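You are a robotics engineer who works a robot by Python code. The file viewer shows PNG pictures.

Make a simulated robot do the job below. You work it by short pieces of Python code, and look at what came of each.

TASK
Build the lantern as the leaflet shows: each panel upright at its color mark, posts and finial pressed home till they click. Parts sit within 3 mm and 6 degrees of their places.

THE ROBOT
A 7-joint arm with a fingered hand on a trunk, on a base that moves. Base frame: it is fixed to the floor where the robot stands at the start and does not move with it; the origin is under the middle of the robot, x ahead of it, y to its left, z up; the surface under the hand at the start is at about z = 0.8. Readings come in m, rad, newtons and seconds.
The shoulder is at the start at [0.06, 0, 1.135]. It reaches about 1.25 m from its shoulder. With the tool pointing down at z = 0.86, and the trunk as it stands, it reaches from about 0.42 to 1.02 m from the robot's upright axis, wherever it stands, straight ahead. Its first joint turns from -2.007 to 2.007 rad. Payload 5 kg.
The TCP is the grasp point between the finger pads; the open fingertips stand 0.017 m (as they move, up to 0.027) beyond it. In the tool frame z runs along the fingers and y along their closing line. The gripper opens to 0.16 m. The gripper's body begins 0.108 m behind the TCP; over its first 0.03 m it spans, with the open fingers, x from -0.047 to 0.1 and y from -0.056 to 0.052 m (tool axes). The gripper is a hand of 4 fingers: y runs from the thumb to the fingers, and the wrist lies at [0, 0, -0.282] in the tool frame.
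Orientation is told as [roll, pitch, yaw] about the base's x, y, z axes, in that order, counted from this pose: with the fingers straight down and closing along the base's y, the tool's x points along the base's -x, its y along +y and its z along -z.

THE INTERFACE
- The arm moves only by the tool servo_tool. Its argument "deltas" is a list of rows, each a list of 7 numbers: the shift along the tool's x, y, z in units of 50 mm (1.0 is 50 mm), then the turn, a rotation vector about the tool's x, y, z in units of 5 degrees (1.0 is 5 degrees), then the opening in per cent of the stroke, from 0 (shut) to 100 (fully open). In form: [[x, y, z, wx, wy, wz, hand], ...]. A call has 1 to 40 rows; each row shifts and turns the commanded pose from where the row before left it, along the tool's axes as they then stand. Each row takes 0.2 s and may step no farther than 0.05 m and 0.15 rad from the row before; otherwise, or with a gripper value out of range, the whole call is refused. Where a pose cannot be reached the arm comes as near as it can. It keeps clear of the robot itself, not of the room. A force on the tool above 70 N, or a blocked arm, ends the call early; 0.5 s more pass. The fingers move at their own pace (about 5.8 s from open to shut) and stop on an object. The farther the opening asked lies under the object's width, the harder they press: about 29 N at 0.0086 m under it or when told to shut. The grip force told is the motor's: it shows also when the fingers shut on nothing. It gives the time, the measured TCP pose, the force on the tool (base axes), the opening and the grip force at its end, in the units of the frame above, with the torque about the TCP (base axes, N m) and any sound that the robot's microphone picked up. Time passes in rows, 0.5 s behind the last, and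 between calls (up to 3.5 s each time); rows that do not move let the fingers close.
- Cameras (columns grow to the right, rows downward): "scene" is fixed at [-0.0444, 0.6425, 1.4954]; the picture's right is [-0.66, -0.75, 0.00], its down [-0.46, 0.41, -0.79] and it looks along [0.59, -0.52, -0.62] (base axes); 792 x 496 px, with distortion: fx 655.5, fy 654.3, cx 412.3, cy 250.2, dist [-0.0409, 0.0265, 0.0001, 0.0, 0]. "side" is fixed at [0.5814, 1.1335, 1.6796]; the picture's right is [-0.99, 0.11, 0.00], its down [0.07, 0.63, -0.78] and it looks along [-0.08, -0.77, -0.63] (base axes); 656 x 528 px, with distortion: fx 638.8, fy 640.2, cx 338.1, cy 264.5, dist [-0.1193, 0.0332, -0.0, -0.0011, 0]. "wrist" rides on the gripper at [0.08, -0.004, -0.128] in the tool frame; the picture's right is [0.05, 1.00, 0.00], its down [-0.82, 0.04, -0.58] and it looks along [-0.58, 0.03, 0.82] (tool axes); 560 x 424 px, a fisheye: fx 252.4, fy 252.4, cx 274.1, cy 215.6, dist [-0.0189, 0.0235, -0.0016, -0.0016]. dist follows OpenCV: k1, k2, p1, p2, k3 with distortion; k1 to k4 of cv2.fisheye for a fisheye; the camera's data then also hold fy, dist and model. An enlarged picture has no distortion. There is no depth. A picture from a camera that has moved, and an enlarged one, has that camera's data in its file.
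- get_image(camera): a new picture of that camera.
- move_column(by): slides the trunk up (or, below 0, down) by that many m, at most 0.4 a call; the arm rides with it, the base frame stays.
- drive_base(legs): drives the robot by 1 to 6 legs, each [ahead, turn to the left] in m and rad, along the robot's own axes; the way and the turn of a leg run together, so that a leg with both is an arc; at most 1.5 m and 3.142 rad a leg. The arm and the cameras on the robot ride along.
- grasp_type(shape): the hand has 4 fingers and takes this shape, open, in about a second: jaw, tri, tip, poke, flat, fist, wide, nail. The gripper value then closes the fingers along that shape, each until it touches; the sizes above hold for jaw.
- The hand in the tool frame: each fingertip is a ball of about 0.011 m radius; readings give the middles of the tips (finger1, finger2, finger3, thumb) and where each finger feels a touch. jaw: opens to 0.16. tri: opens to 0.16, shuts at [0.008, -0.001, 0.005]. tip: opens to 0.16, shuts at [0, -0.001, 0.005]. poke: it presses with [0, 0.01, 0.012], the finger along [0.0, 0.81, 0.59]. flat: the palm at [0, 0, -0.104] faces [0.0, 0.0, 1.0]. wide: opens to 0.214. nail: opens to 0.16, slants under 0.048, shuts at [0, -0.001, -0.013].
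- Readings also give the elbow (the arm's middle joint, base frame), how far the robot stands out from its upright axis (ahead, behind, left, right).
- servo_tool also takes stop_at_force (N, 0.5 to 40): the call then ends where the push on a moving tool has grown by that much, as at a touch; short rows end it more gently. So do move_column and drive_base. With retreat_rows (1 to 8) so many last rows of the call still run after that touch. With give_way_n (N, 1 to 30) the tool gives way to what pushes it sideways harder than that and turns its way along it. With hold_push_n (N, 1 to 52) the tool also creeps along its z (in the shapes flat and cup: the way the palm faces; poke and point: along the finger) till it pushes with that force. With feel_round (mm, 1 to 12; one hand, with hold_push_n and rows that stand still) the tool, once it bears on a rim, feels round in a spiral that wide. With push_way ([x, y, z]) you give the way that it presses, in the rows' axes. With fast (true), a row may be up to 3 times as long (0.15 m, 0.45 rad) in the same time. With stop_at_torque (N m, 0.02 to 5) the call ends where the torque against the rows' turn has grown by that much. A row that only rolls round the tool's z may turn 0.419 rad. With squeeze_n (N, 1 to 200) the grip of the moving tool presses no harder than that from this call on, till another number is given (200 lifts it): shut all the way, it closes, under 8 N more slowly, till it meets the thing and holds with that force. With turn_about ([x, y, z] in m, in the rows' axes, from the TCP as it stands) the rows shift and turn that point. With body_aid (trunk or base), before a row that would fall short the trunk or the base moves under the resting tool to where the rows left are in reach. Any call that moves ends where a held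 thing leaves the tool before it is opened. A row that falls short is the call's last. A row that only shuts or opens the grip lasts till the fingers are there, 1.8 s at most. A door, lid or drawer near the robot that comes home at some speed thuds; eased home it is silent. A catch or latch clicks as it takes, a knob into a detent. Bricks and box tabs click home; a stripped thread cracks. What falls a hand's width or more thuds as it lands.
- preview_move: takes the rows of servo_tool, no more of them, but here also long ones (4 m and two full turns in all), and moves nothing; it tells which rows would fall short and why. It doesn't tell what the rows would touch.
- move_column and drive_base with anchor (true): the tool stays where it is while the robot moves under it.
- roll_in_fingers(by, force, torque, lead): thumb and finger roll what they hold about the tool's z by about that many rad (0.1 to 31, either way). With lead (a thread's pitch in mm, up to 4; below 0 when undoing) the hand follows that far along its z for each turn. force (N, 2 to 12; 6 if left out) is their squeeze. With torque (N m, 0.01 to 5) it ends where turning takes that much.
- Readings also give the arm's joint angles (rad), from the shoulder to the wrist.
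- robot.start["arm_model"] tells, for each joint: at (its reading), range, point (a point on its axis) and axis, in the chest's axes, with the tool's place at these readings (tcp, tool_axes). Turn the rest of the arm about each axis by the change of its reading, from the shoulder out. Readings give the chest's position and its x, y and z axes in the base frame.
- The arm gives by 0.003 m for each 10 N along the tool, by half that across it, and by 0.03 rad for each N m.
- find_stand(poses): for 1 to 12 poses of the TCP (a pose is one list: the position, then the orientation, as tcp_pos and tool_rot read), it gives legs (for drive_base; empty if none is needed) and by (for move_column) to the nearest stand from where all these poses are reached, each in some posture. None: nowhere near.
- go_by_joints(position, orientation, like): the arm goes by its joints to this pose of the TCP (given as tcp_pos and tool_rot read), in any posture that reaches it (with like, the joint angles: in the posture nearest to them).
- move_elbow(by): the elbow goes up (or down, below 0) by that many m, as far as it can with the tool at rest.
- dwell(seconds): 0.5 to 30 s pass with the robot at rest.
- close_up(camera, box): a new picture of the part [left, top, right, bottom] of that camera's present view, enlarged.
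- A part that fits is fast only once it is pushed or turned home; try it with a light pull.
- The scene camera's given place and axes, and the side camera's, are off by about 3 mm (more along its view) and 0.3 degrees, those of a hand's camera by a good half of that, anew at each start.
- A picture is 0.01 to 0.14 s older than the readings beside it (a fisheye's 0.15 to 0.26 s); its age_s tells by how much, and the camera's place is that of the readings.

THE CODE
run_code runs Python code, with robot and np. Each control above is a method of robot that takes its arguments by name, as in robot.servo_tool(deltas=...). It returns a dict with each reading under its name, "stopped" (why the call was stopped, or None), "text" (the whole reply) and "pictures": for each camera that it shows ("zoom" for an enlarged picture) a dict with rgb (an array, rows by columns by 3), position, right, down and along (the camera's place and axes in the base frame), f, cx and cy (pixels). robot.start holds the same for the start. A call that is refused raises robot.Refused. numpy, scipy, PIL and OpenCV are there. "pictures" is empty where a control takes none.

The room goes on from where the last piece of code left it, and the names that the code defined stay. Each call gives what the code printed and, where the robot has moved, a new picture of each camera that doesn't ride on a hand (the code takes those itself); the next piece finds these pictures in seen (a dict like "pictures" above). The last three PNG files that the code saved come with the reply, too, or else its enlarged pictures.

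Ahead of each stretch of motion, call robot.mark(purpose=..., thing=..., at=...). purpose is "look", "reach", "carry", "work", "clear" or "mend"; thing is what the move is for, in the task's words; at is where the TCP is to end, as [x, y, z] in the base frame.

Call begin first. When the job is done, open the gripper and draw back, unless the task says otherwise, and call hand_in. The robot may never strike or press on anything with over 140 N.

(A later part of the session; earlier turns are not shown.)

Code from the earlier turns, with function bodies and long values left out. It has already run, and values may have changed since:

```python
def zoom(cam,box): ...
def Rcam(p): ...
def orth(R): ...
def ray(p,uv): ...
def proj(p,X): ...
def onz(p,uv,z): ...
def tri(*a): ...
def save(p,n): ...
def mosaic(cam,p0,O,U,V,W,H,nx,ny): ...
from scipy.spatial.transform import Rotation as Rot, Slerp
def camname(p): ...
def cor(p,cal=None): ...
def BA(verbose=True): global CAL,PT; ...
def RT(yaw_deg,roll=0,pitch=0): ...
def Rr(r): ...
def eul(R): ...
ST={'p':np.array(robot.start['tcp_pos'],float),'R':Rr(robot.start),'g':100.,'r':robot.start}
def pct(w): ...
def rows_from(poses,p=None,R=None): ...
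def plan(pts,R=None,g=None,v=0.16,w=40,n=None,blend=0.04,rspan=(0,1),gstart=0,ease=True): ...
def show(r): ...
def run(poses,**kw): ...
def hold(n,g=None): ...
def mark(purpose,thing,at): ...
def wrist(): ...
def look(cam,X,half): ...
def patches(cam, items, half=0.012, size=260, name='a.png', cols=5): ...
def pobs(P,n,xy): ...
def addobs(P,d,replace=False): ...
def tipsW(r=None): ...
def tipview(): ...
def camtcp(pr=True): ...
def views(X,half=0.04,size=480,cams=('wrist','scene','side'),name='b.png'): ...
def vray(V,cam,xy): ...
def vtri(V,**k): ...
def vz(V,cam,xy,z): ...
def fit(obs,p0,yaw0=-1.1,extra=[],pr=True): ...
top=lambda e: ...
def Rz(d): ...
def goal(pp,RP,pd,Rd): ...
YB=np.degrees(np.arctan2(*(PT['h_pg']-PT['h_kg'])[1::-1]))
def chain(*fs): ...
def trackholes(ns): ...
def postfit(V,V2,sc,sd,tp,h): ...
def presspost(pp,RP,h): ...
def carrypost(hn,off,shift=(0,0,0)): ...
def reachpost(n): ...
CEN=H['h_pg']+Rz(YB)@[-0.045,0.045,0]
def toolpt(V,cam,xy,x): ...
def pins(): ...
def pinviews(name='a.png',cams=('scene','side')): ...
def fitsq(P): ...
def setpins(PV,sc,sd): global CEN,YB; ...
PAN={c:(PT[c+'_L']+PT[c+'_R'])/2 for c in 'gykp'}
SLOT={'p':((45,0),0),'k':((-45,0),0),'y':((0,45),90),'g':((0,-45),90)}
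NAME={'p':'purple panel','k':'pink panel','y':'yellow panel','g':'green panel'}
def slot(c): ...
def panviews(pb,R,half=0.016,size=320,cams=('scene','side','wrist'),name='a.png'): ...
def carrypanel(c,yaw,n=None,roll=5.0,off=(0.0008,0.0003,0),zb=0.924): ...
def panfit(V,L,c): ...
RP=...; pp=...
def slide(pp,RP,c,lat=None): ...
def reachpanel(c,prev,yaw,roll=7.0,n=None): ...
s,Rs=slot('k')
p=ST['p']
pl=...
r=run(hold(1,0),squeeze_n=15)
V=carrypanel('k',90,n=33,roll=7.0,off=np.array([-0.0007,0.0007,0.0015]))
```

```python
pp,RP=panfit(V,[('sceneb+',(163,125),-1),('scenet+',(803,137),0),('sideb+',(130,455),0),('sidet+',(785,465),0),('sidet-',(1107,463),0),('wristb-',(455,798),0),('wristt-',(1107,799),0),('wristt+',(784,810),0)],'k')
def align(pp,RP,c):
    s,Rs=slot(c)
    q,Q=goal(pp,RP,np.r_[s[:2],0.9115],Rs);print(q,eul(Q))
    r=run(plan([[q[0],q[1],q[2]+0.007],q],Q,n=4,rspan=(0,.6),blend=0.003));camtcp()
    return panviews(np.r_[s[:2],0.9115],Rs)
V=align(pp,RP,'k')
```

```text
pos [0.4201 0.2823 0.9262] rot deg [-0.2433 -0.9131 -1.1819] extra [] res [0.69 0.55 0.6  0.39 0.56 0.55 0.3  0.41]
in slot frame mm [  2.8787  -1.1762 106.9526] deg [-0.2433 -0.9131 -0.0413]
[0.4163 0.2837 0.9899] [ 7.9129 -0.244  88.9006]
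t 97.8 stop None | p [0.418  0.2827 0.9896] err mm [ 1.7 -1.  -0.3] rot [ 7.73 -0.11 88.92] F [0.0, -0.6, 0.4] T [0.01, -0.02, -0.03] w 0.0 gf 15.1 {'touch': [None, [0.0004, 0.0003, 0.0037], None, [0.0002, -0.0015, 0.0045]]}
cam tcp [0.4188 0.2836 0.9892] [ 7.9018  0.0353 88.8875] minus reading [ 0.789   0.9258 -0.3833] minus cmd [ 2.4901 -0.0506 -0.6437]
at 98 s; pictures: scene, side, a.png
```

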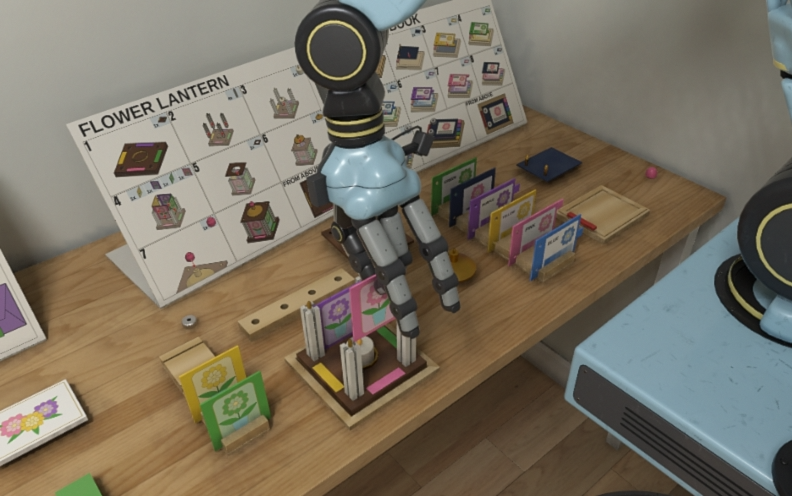

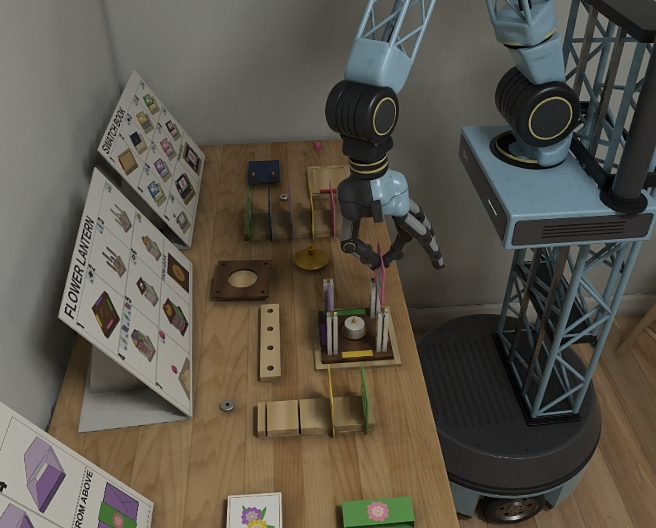

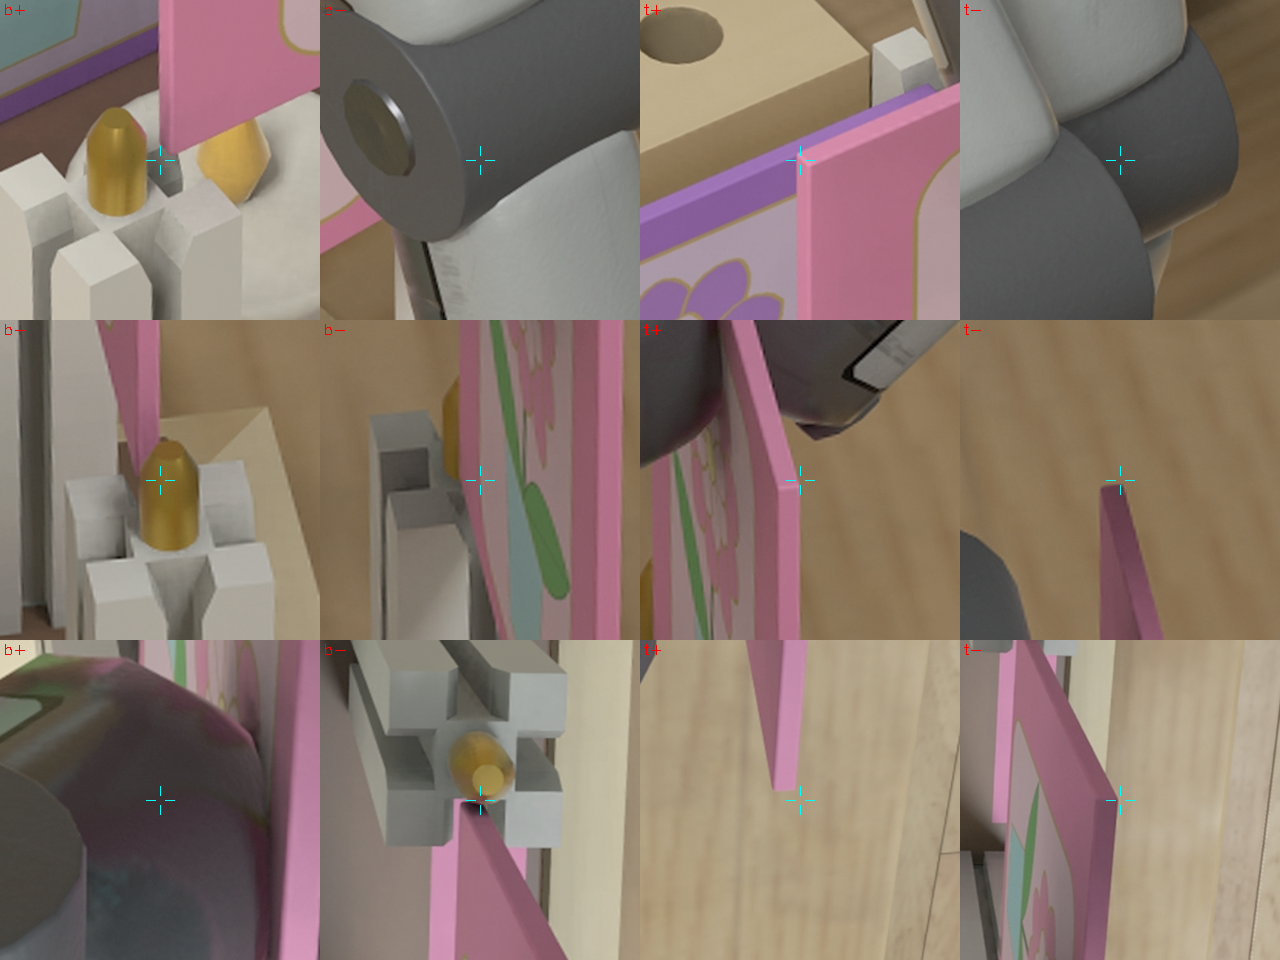

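```python
def panfit(V,L,c):
    s,Rs=slot(c)
    obs=[(V,k,xy,(1.2*f,39.8 if k[-1]=='+' else -39.8,88.0 if k[-2]=='t' else 0)) for k,xy,f in L]
    pp,RP=fit(obs,np.r_[s[:2],0.92],yaw0=YB+SLOT[c][1])
    print('in slot frame mm',Rs.T@(pp-s)*1000,'deg',Rot.from_matrix(Rs.T@RP).as_euler('xyz',degrees=True));return pp,RP
PH=0.088
pp,RP=panfit(V,[('sceneb+',(172,153),-1),('scenet+',(804,160),0),('sidet+',(789,488),0),('sidet-',(1111,487),0),('wristb-',(466,800),0),('wristt-',(1107,798),0),('wristt+',(784,790),0)],'k')
V=slide(pp,RP,'k',[-0.0012,0.0010,0])
```

```text
pos [0.4185 0.2827 0.9115] rot deg [-0.249  -0.1618 -1.0958] extra [] res [0.78 0.68 0.17 0.41 0.7  0.38 0.47]
in slot frame mm [ 1.3292 -0.737  92.3085] deg [-0.249  -0.1618  0.0448]
t 99.1 stop stopped in row 4: the force on the tool changed by as much as was asked; the commanded pose now lies on the row's line, as far along as the tool got | p [0.4168 0.2835 0.987 ] err mm [ 1.7 -1.2 90.2] rot [ 7.73 -0.11 88.92] F [0.2, 0.0, 2.0] T [-0.04, 0.02, -0.03] w 0.0 gf 15.6 {'touch': [None, [-0.0002, 0.0007, 0.0043], None, [-0.0005, -0.0015, 0.0052]]}
cam tcp [0.4168 0.2826 0.9882] [ 7.9052 -0.0955 88.8994] minus reading [-0.0297 -0.8899  1.2015] minus cmd [ 1.6714 -2.0663  1.2015]
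at 99 s; pictures: scene, side, a.png
```

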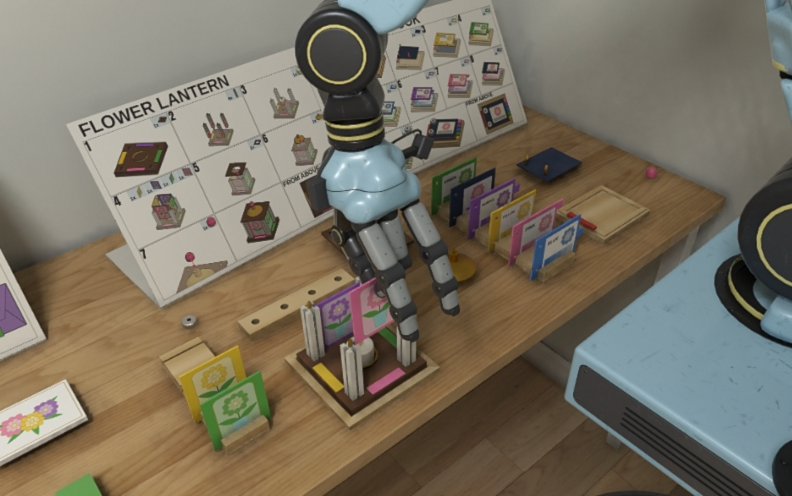

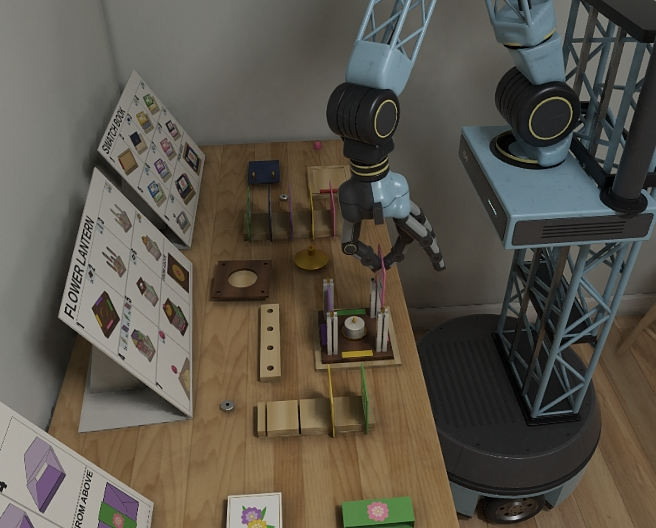

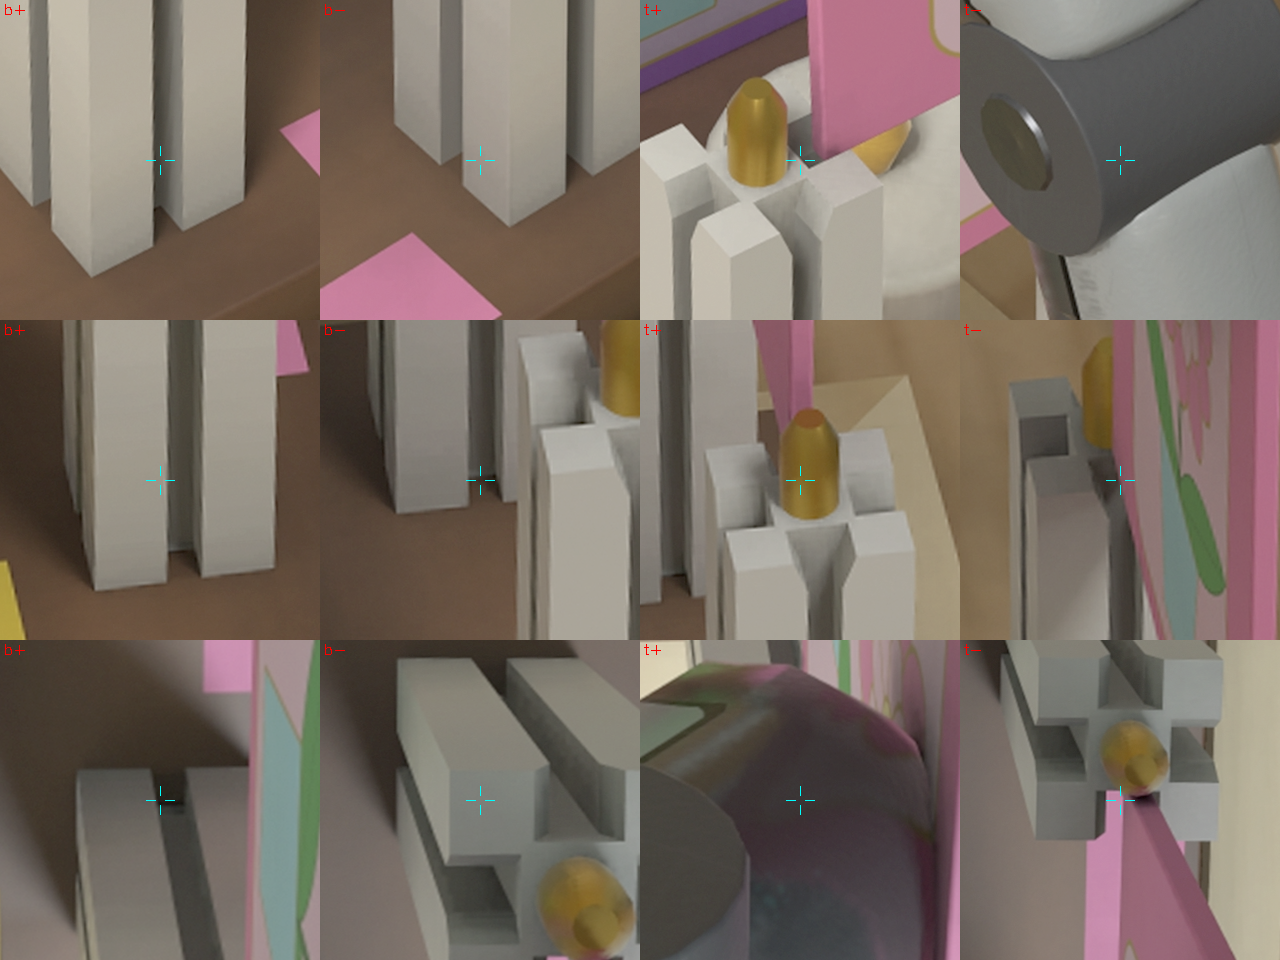

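```python
s,Rs=slot('k');V=panviews(np.r_[s[:2],0.9095],Rs)
```

```text
at 99 s; pictures: a.png
```

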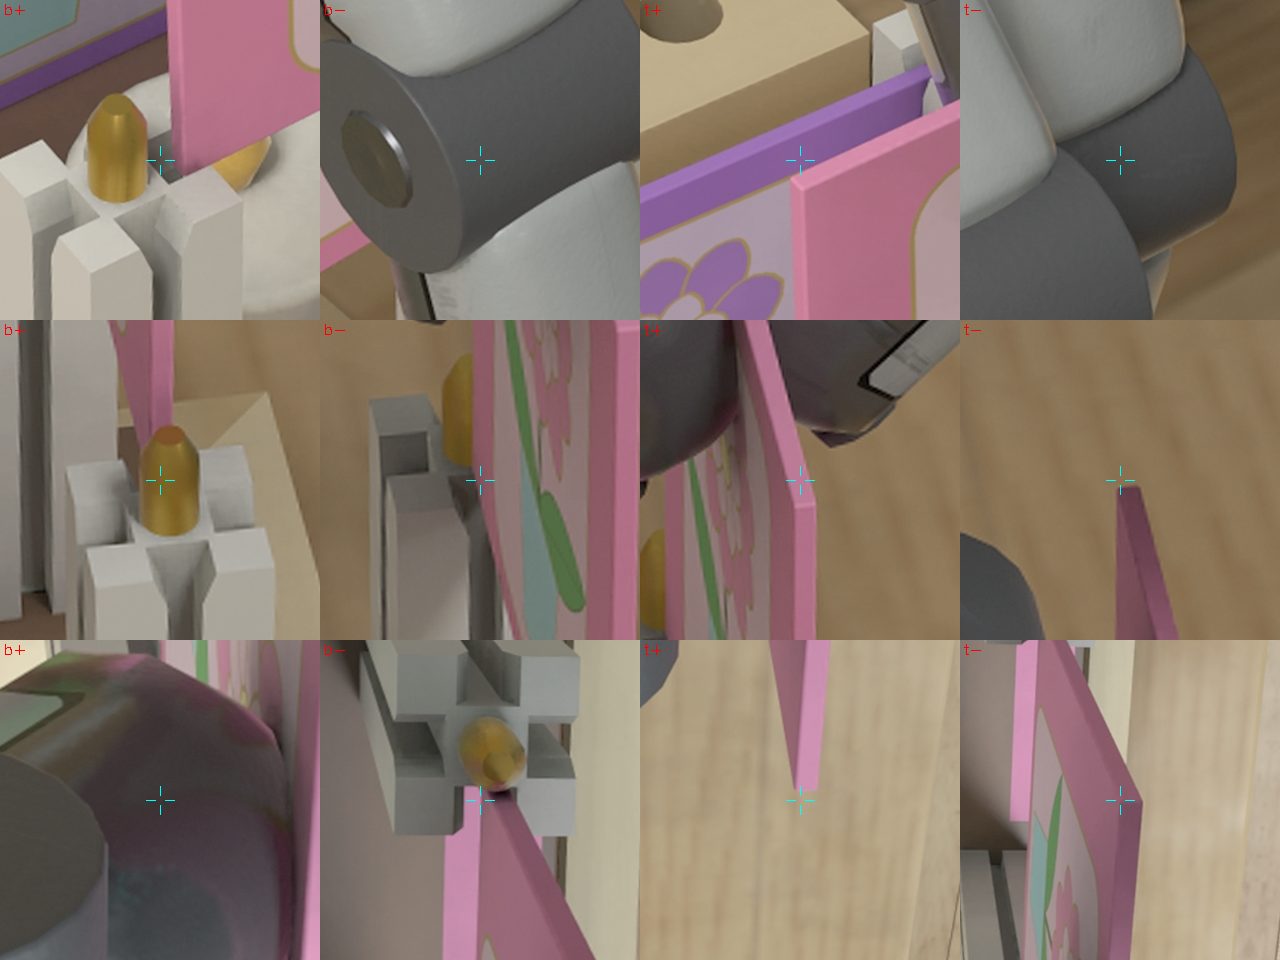

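```python
pp,RP=panfit(V,[('sceneb+',(186,176),-1),('scenet+',(798,182),0),('sidet+',(805,504),0),('sidet-',(1129,488),0),('wristt-',(1131,801),0),('wristt+',(806,790),0)],'k')
ST['p'][2]=0.9875
q,Q=goal(pp,RP,np.r_[s[:2],0.9108],Rs);print(q-ST['p'],eul(Q))
mark('mend','pink panel',q)
r=run([(ST['p']+[0,0,0.002],ST['R'],0)]+[(q,Q,0)]);camtcp()
V=panviews(np.r_[s[:2],0.911],Rs)
```

```text
pos [0.4167 0.2817 0.9082] rot deg [-1.5173 -0.1941 -1.4203] extra [] res [0.35 0.16 0.34 0.38 0.38 0.52]
in slot frame mm [-0.5079 -1.8073 88.9654] deg [-1.5173 -0.1941 -0.2796]
[ 0.0008 -0.0003  0.0027] [ 8.0985 -1.7623 89.1796]
t 100.0 stop None | p [0.4159 0.2831 0.989 ] err mm [ 0.  -1.3 -1.2] rot [ 8.19 -1.83 89.38] F [0.2, 0.4, -0.4] T [-0.02, 0.04, 0.01] w 0.0 gf 14.9 {'touch': [None, [-0.0003, 0.0007, 0.0043], None, [0.0006, -0.0009, 0.0049]]}
cam tcp [0.417  0.2823 0.9899] [ 8.3639 -1.7248 89.3817] minus reading [ 1.1177 -0.8004  0.9184] minus cmd [ 1.1626 -2.0595 -0.2582]
at 100 s; pictures: scene, side, a.png
```

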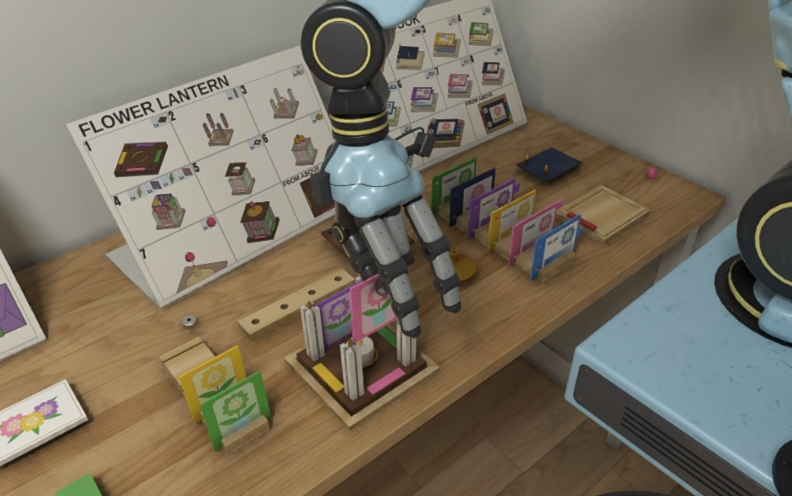

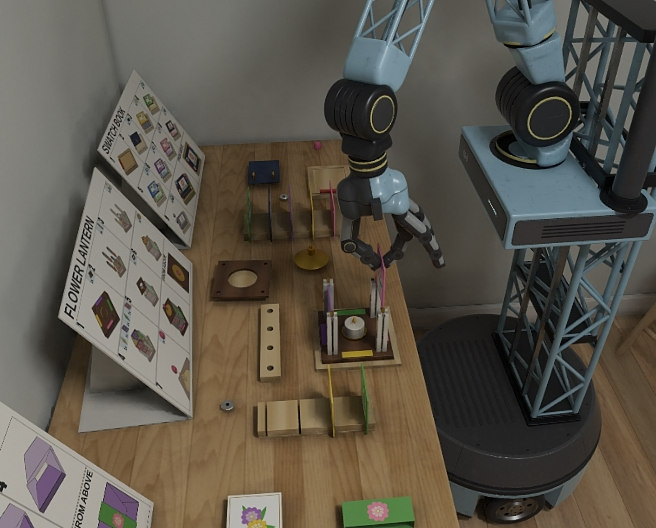

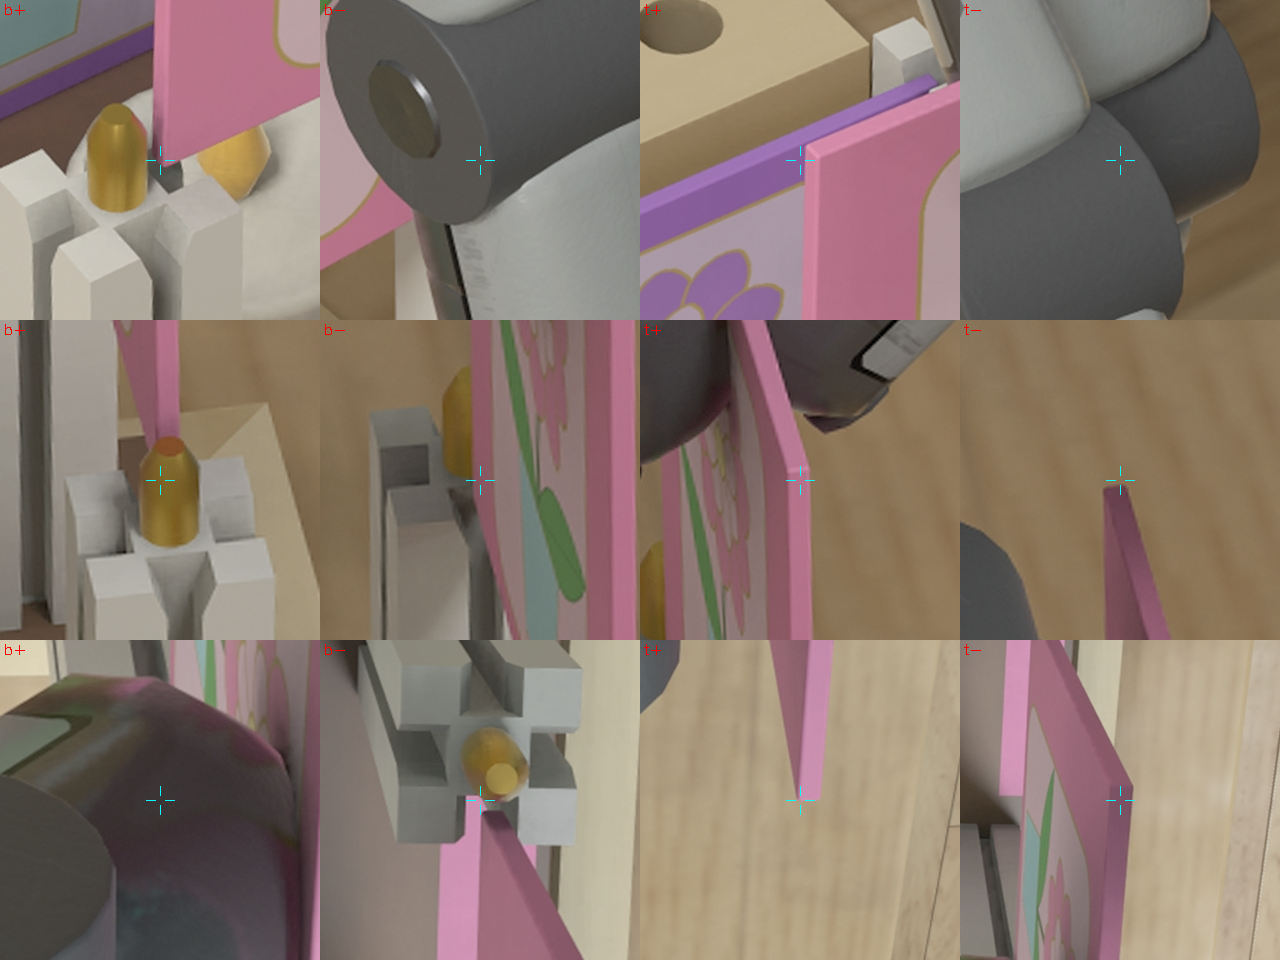

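```python
pp,RP=panfit(V,[('sceneb+',(165,166),-1),('scenet+',(812,152),0),('sidet+',(798,471),0),('sidet-',(1115,487),0),('wristb-',(492,811),0),('wristt-',(1122,786),0),('wristt+',(809,799),0)],'k')
def slide(pp,RP,c,lat=None):
    s,Rs=slot(c);d=s-pp;gap=-d[2];d[2]=0
    if lat is not None: d=np.array(lat,float)
    p=ST['p']+d;mark('carry',NAME[c],p-[0,0,gap])
    ax=RP[:,2]/RP[2,2];ax[:2]*=0.8
    zs=[0.0003,0.002,0.004,0.007]+list(np.linspace(0.011,gap-0.002,17))+[gap+0.001]
    r=run([(p-ax*z,ST['R'],0) for z in zs],stop_at_force=4)
    if r['stopped']: ST['p'][:2]=(p-ax*(p[2]-ST['p'][2]))[:2]
    camtcp();return panviews(s,Rs)
V=slide(pp,RP,'k',[0.0003,0.0002,0])
```

```text
pos [0.4161 0.2847 0.9108] rot deg [ 1.4329  0.6041 -1.0449] extra [] res [0.7  0.19 0.48 0.6  0.38 0.19 0.49]
in slot frame mm [-1.1152  1.1537 91.6369] deg [1.4329 0.6041 0.0957]
t 101.4 stop stopped in row 5: the force on the tool changed by as much as was asked; the commanded pose now lies on the row's line, as far along as the tool got | p [0.416  0.2836 0.9867] err mm [ 0.6 -2.8 89.2] rot [ 8.14 -1.83 89.32] F [0.0, -1.8, 0.7] T [0.02, 0.03, 0.0] w 0.0 gf 15.0 {'touch': [None, [-0.0001, 0.0012, 0.0047], None, [0.0, -0.0014, 0.0046]]}
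cam tcp [0.4176 0.2825 0.9863] [ 8.3911 -1.7025 89.3727] minus reading [ 1.5703 -1.1447 -0.4035] minus cmd [ 1.4434 -2.1739 -0.4035]
at 101 s; pictures: scene, side, a.png
```

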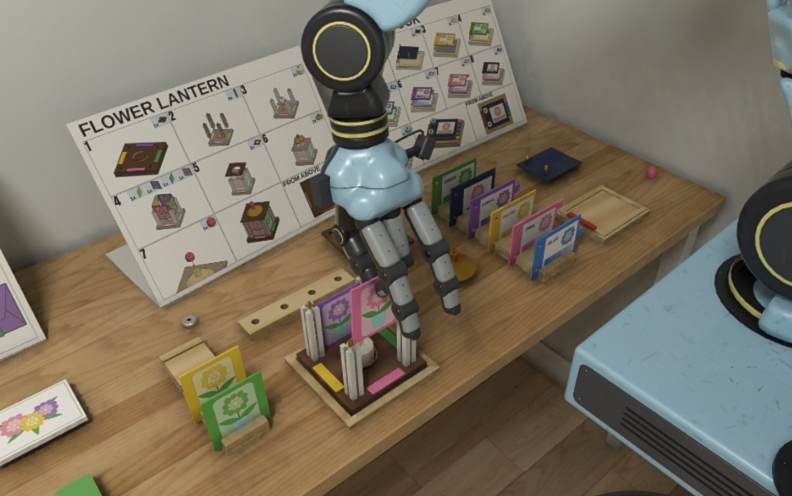

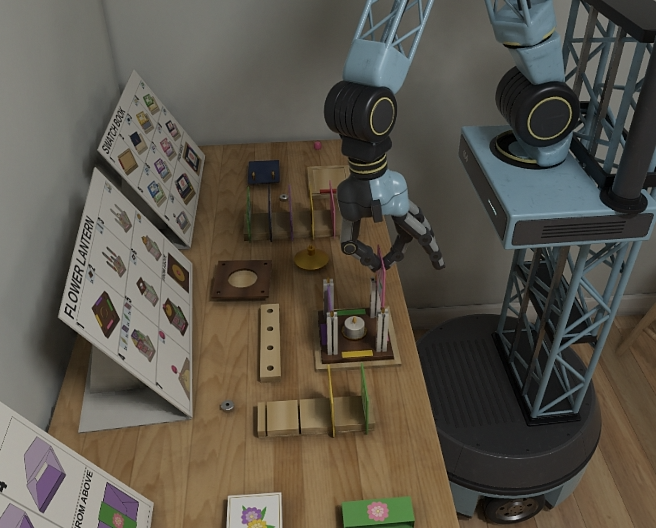

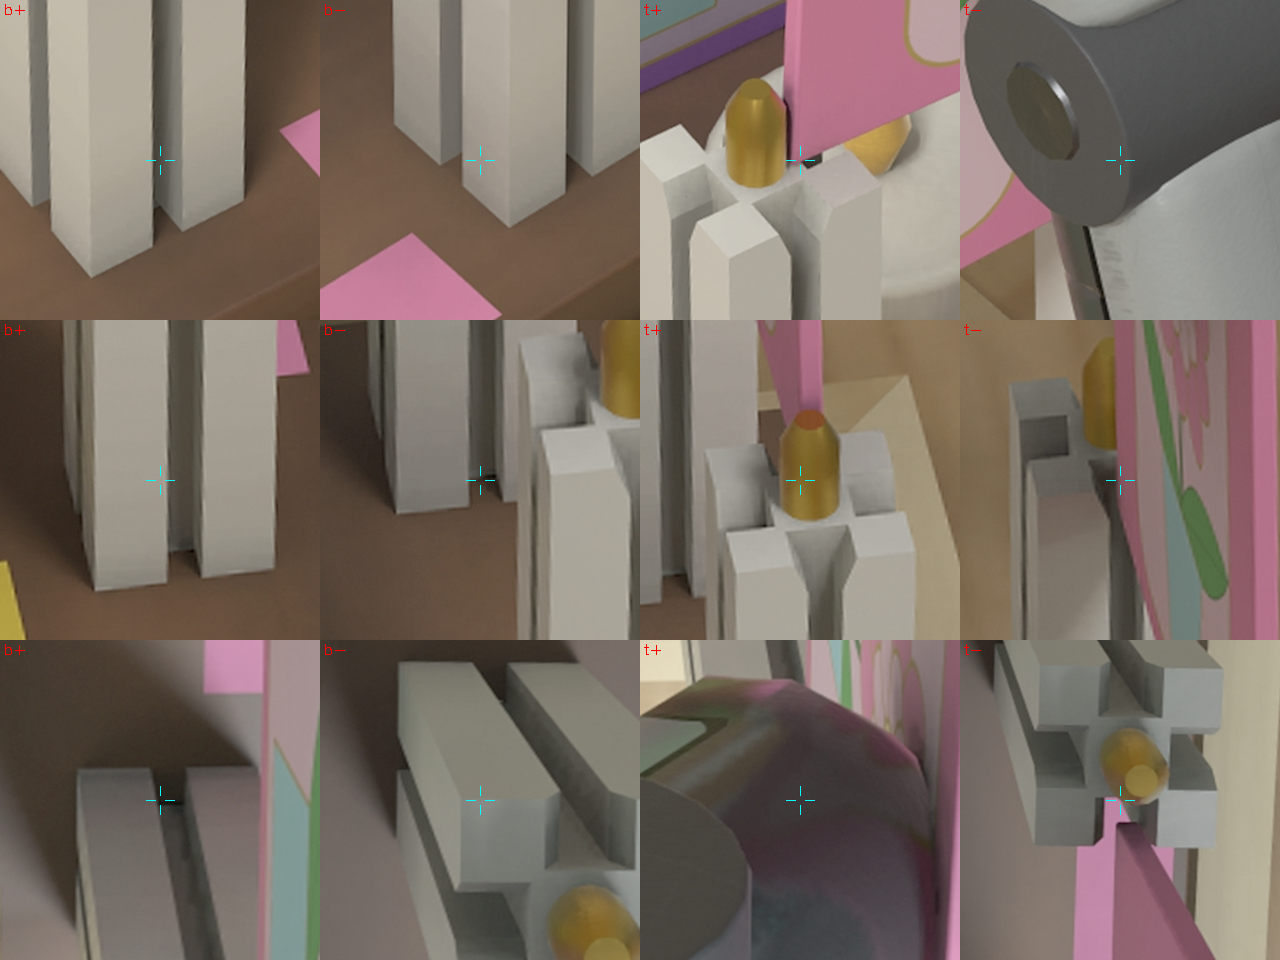

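```python
q=ST['p']+[0.0,0.0009,0.0028];Q=RT(89.1,7.9,-0.65)
mark('mend','pink panel',q)
r=run([(ST['p']+[0,0,0.002],ST['R'],0)]+[(q,Q,0)]);camtcp()
V=panviews(np.r_[s[:2],0.911],Rs)
```

```text
t 102.1 stop None | p [0.4171 0.2846 0.9869] err mm [ 1.  -0.9 -2.6] rot [ 7.73 -0.63 89.38] F [-0.1, 1.1, 0.6] T [-0.02, -0.03, 0.01] w 0.0 gf 14.9 {'touch': [None, [0.0003, 0.0003, 0.0036], None, [0.0003, -0.0007, 0.0046]]}
cam tcp [0.4177 0.2847 0.9883] [ 7.9643 -0.7287 89.4541] minus reading [0.5708 0.103  1.4213] minus cmd [ 1.5438 -0.8262 -1.1787]
at 102 s; pictures: scene, side, a.png
```

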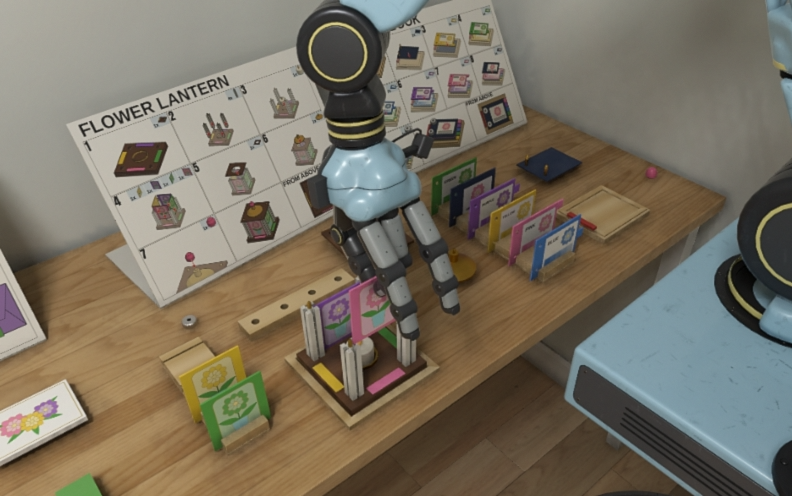

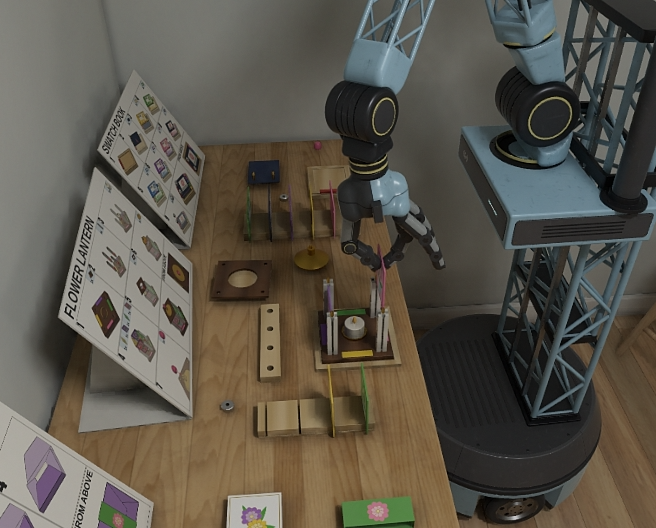

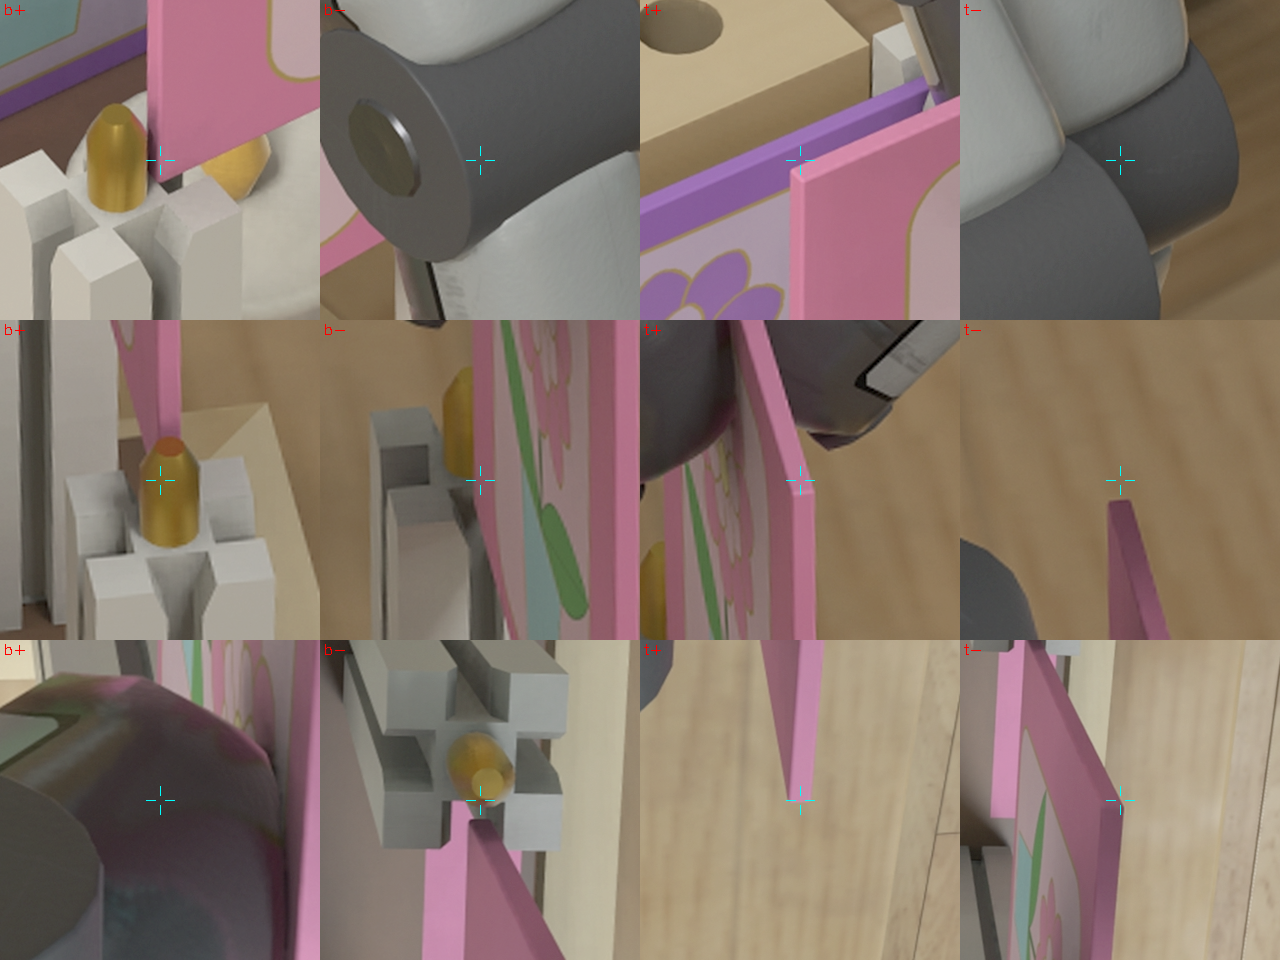

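```python
pp,RP=panfit(V,[('sceneb+',(161,181),-1),('scenet+',(797,174),0),('sidet+',(803,492),0),('sidet-',(1119,501),0),('wristb-',(480,820),0),('wristt-',(1112,805),0),('wristt+',(800,801),0)],'k')
r=run(plan([ST['p']+[0.0003,-0.0011,0.0002]],n=2,ease=False));camtcp()
V=panviews(np.r_[s[:2],0.9095],Rs)
```

```text
pos [0.4167 0.2854 0.9098] rot deg [ 0.5642  0.3965 -0.63  ] extra [] res [0.63 0.44 0.19 0.26 0.5  0.14 0.15]
in slot frame mm [-0.5856  1.8465 90.6225] deg [0.5642 0.3965 0.5106]
t 102.8 stop None | p [0.4172 0.2837 0.9882] err mm [ 0.8 -0.7 -1.5] rot [ 7.79 -0.8  89.38] F [0.8, -0.3, 0.1] T [0.03, 0.04, 0.01] w 0.0 gf 14.6 {'touch': [None, [0.0007, 0.001, 0.0035], None, [-0.0002, -0.0007, 0.0052]]}
cam tcp [0.4188 0.2821 0.989 ] [ 7.9472 -0.6927 89.4027] minus reading [ 1.5814 -1.5573  0.7634] minus cmd [ 2.3544 -2.2865 -0.7366]
at 103 s; pictures: scene, side, a.png
```

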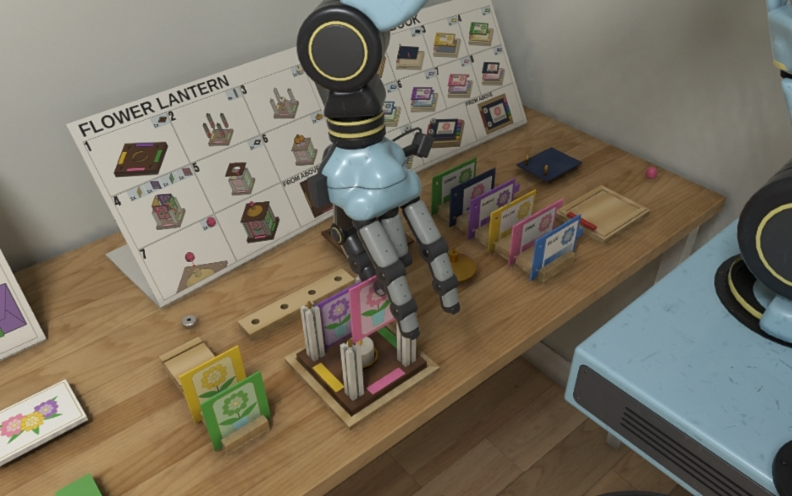

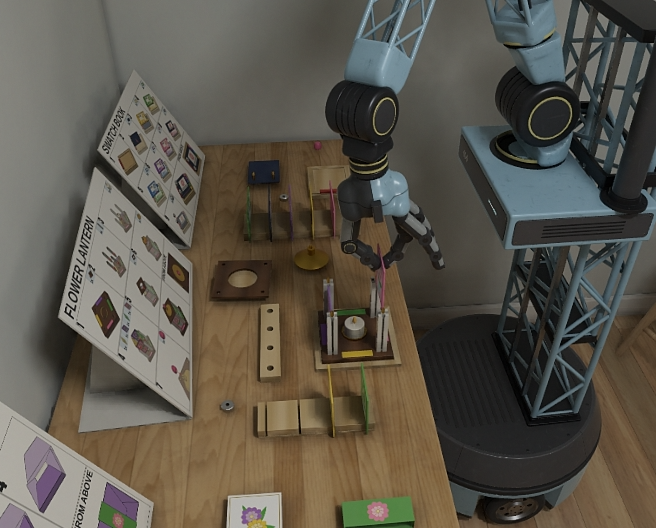

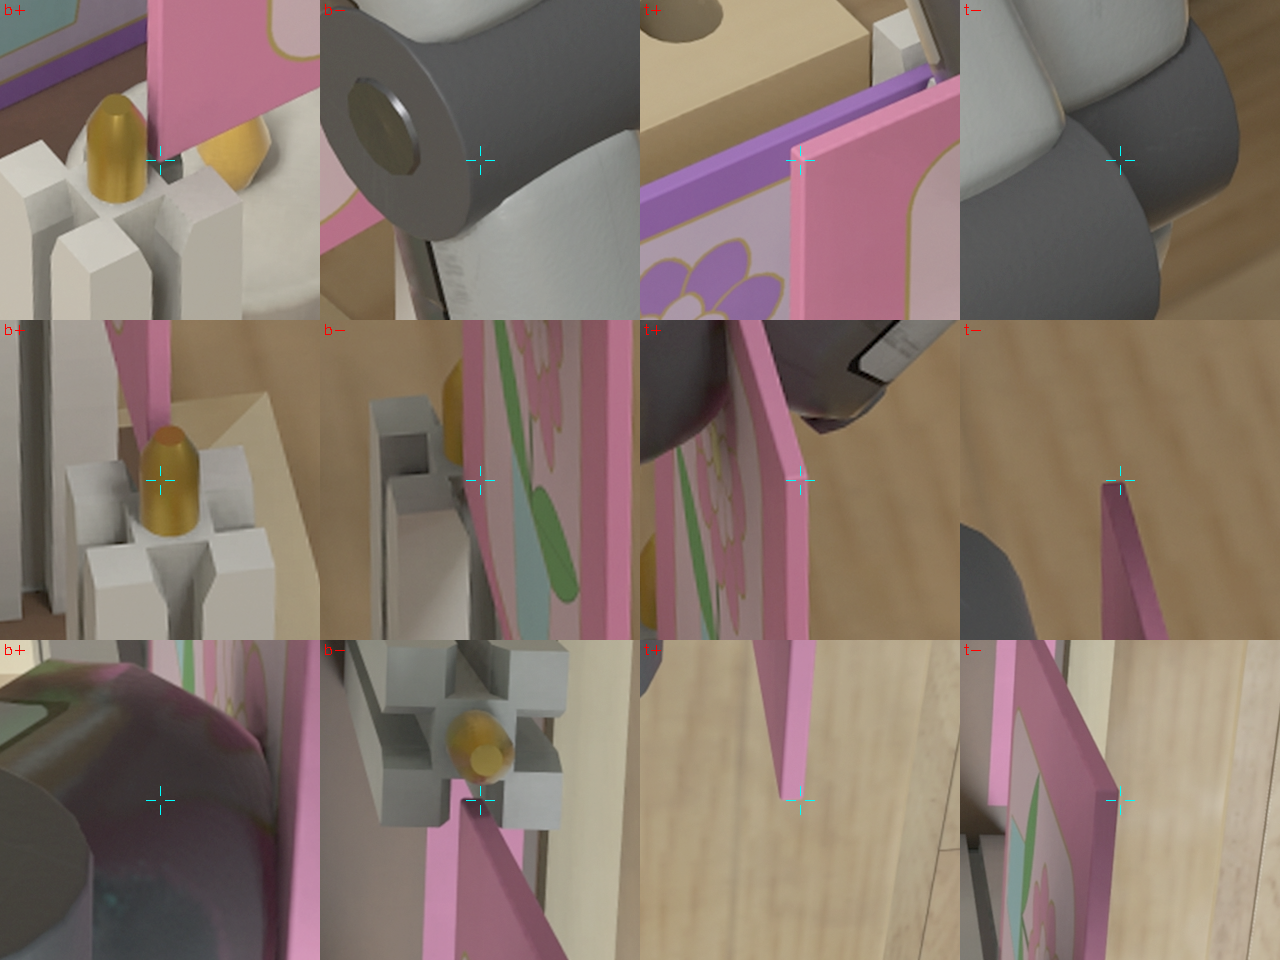

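```python
p=ST['p'].copy();gap=0.9102-CEN[2]
mark('carry','pink panel',p-[0,0,gap])
pts=[(-0.0002,-0.0008,0.0007),(-0.0003,-0.0012,0.0018),(-0.0003,-0.0016,0.003),(-0.0003,-0.0016,0.005),(-0.0003,-0.0012,0.008)]
for z in list(np.linspace(0.012,gap-0.002,17))+[gap+0.001]: pts.append((-0.0005,-0.0011+0.0007*z/gap,z))
r=run([(p+[a,b,-z],ST['R'],0) for a,b,z in pts],stop_at_force=4)
if r['stopped']: ST['p'][:2]=p[:2]+[-0.0003,-0.0014]
V=panviews(s,Rs)
```

```text
t 108.2 stop stopped in row 23: the force on the tool changed by as much as was asked; the commanded pose now lies on the row's line, as far along as the tool got | p [0.4167 0.2846 0.8977] err mm [ 0.8  0.6 -0. ] rot [ 7.79 -0.8  89.27] F [-1.6, -0.4, 1.6] T [-0.01, -0.01, -0.01] w 0.0 gf 15.1 {'touch': [None, [0.0, 0.0008, 0.0043], None, [-0.0003, -0.0013, 0.0042]]}
at 108 s; pictures: scene, side, a.png
```

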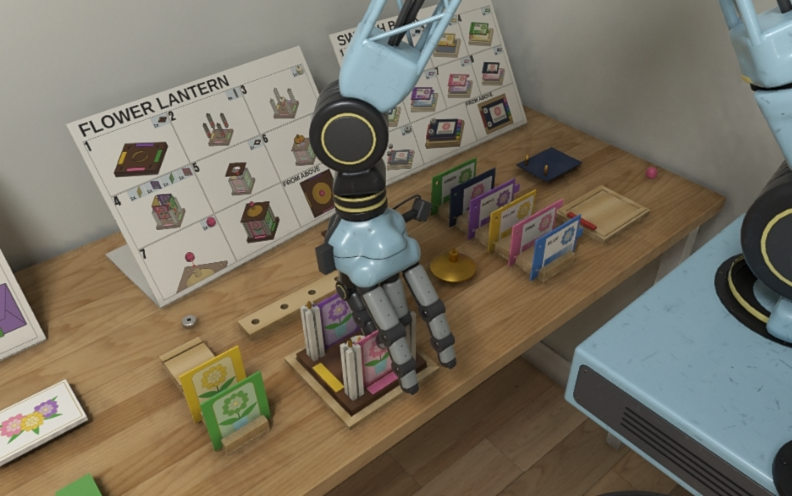

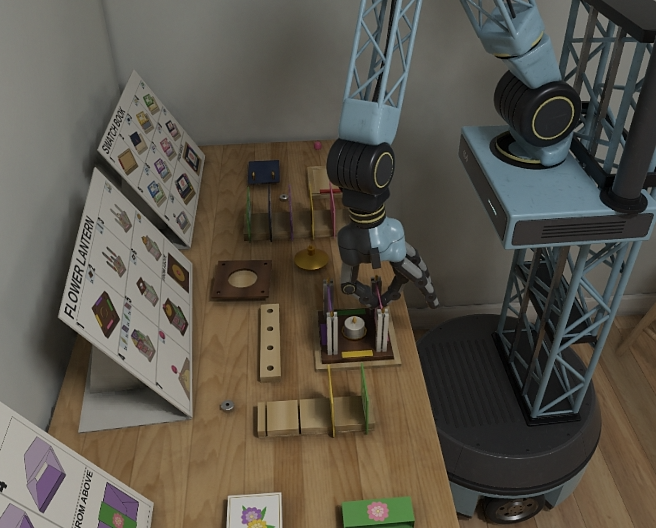

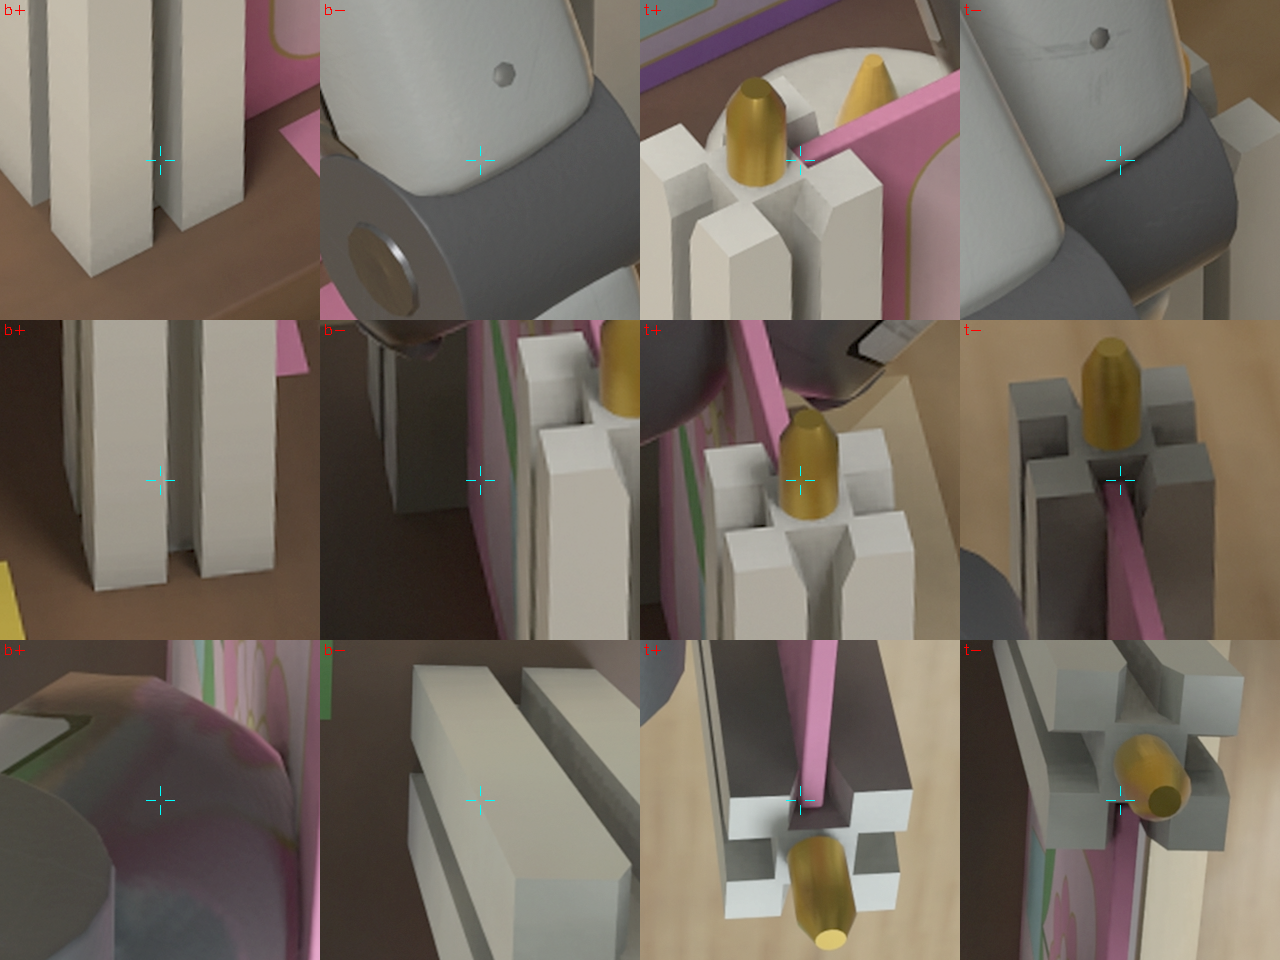

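```python
ST['p']=np.array([p[0]-0.0005,p[1]-0.0004,0.8985])
V=reachpanel('y','k',90,roll=7.5)
PV=pinviews()
```

```text
t 110.0 stop None | p [0.4168 0.2847 0.8973] err mm [ 0.9  0.7 -1.2] rot [ 7.79 -0.8  89.27] F [0.0, 0.2, -0.3] T [0.0, -0.01, 0.0] w 0.0181 gf 0.0 {'mean force': [-0.12, -0.02, 0.58]}
t 112.9 stop None | p [0.5259 0.4665 0.8861] err mm [ 0.5 -0.9 -1.1] rot [ 7.45 -0.23 89.38] F [1.1, 0.4, -0.5] T [0.0, -0.01, 0.01] w 0.0185 gf 0.1 {}
cam tcp [0.5251 0.4669 0.8862] [ 7.5954 -0.1339 89.5224] minus reading [-0.8243  0.3667  0.1407] minus cmd [-0.3031 -0.5716 -0.9593]
[[0.03, 0.1247, -0.0152], [0.0002, 0.0195, 0.0059], [-0.0296, 0.1242, -0.0148], [0.0008, -0.0199, 0.0039]]
at 113 s; pictures: scene, side, b.png, a.png
```

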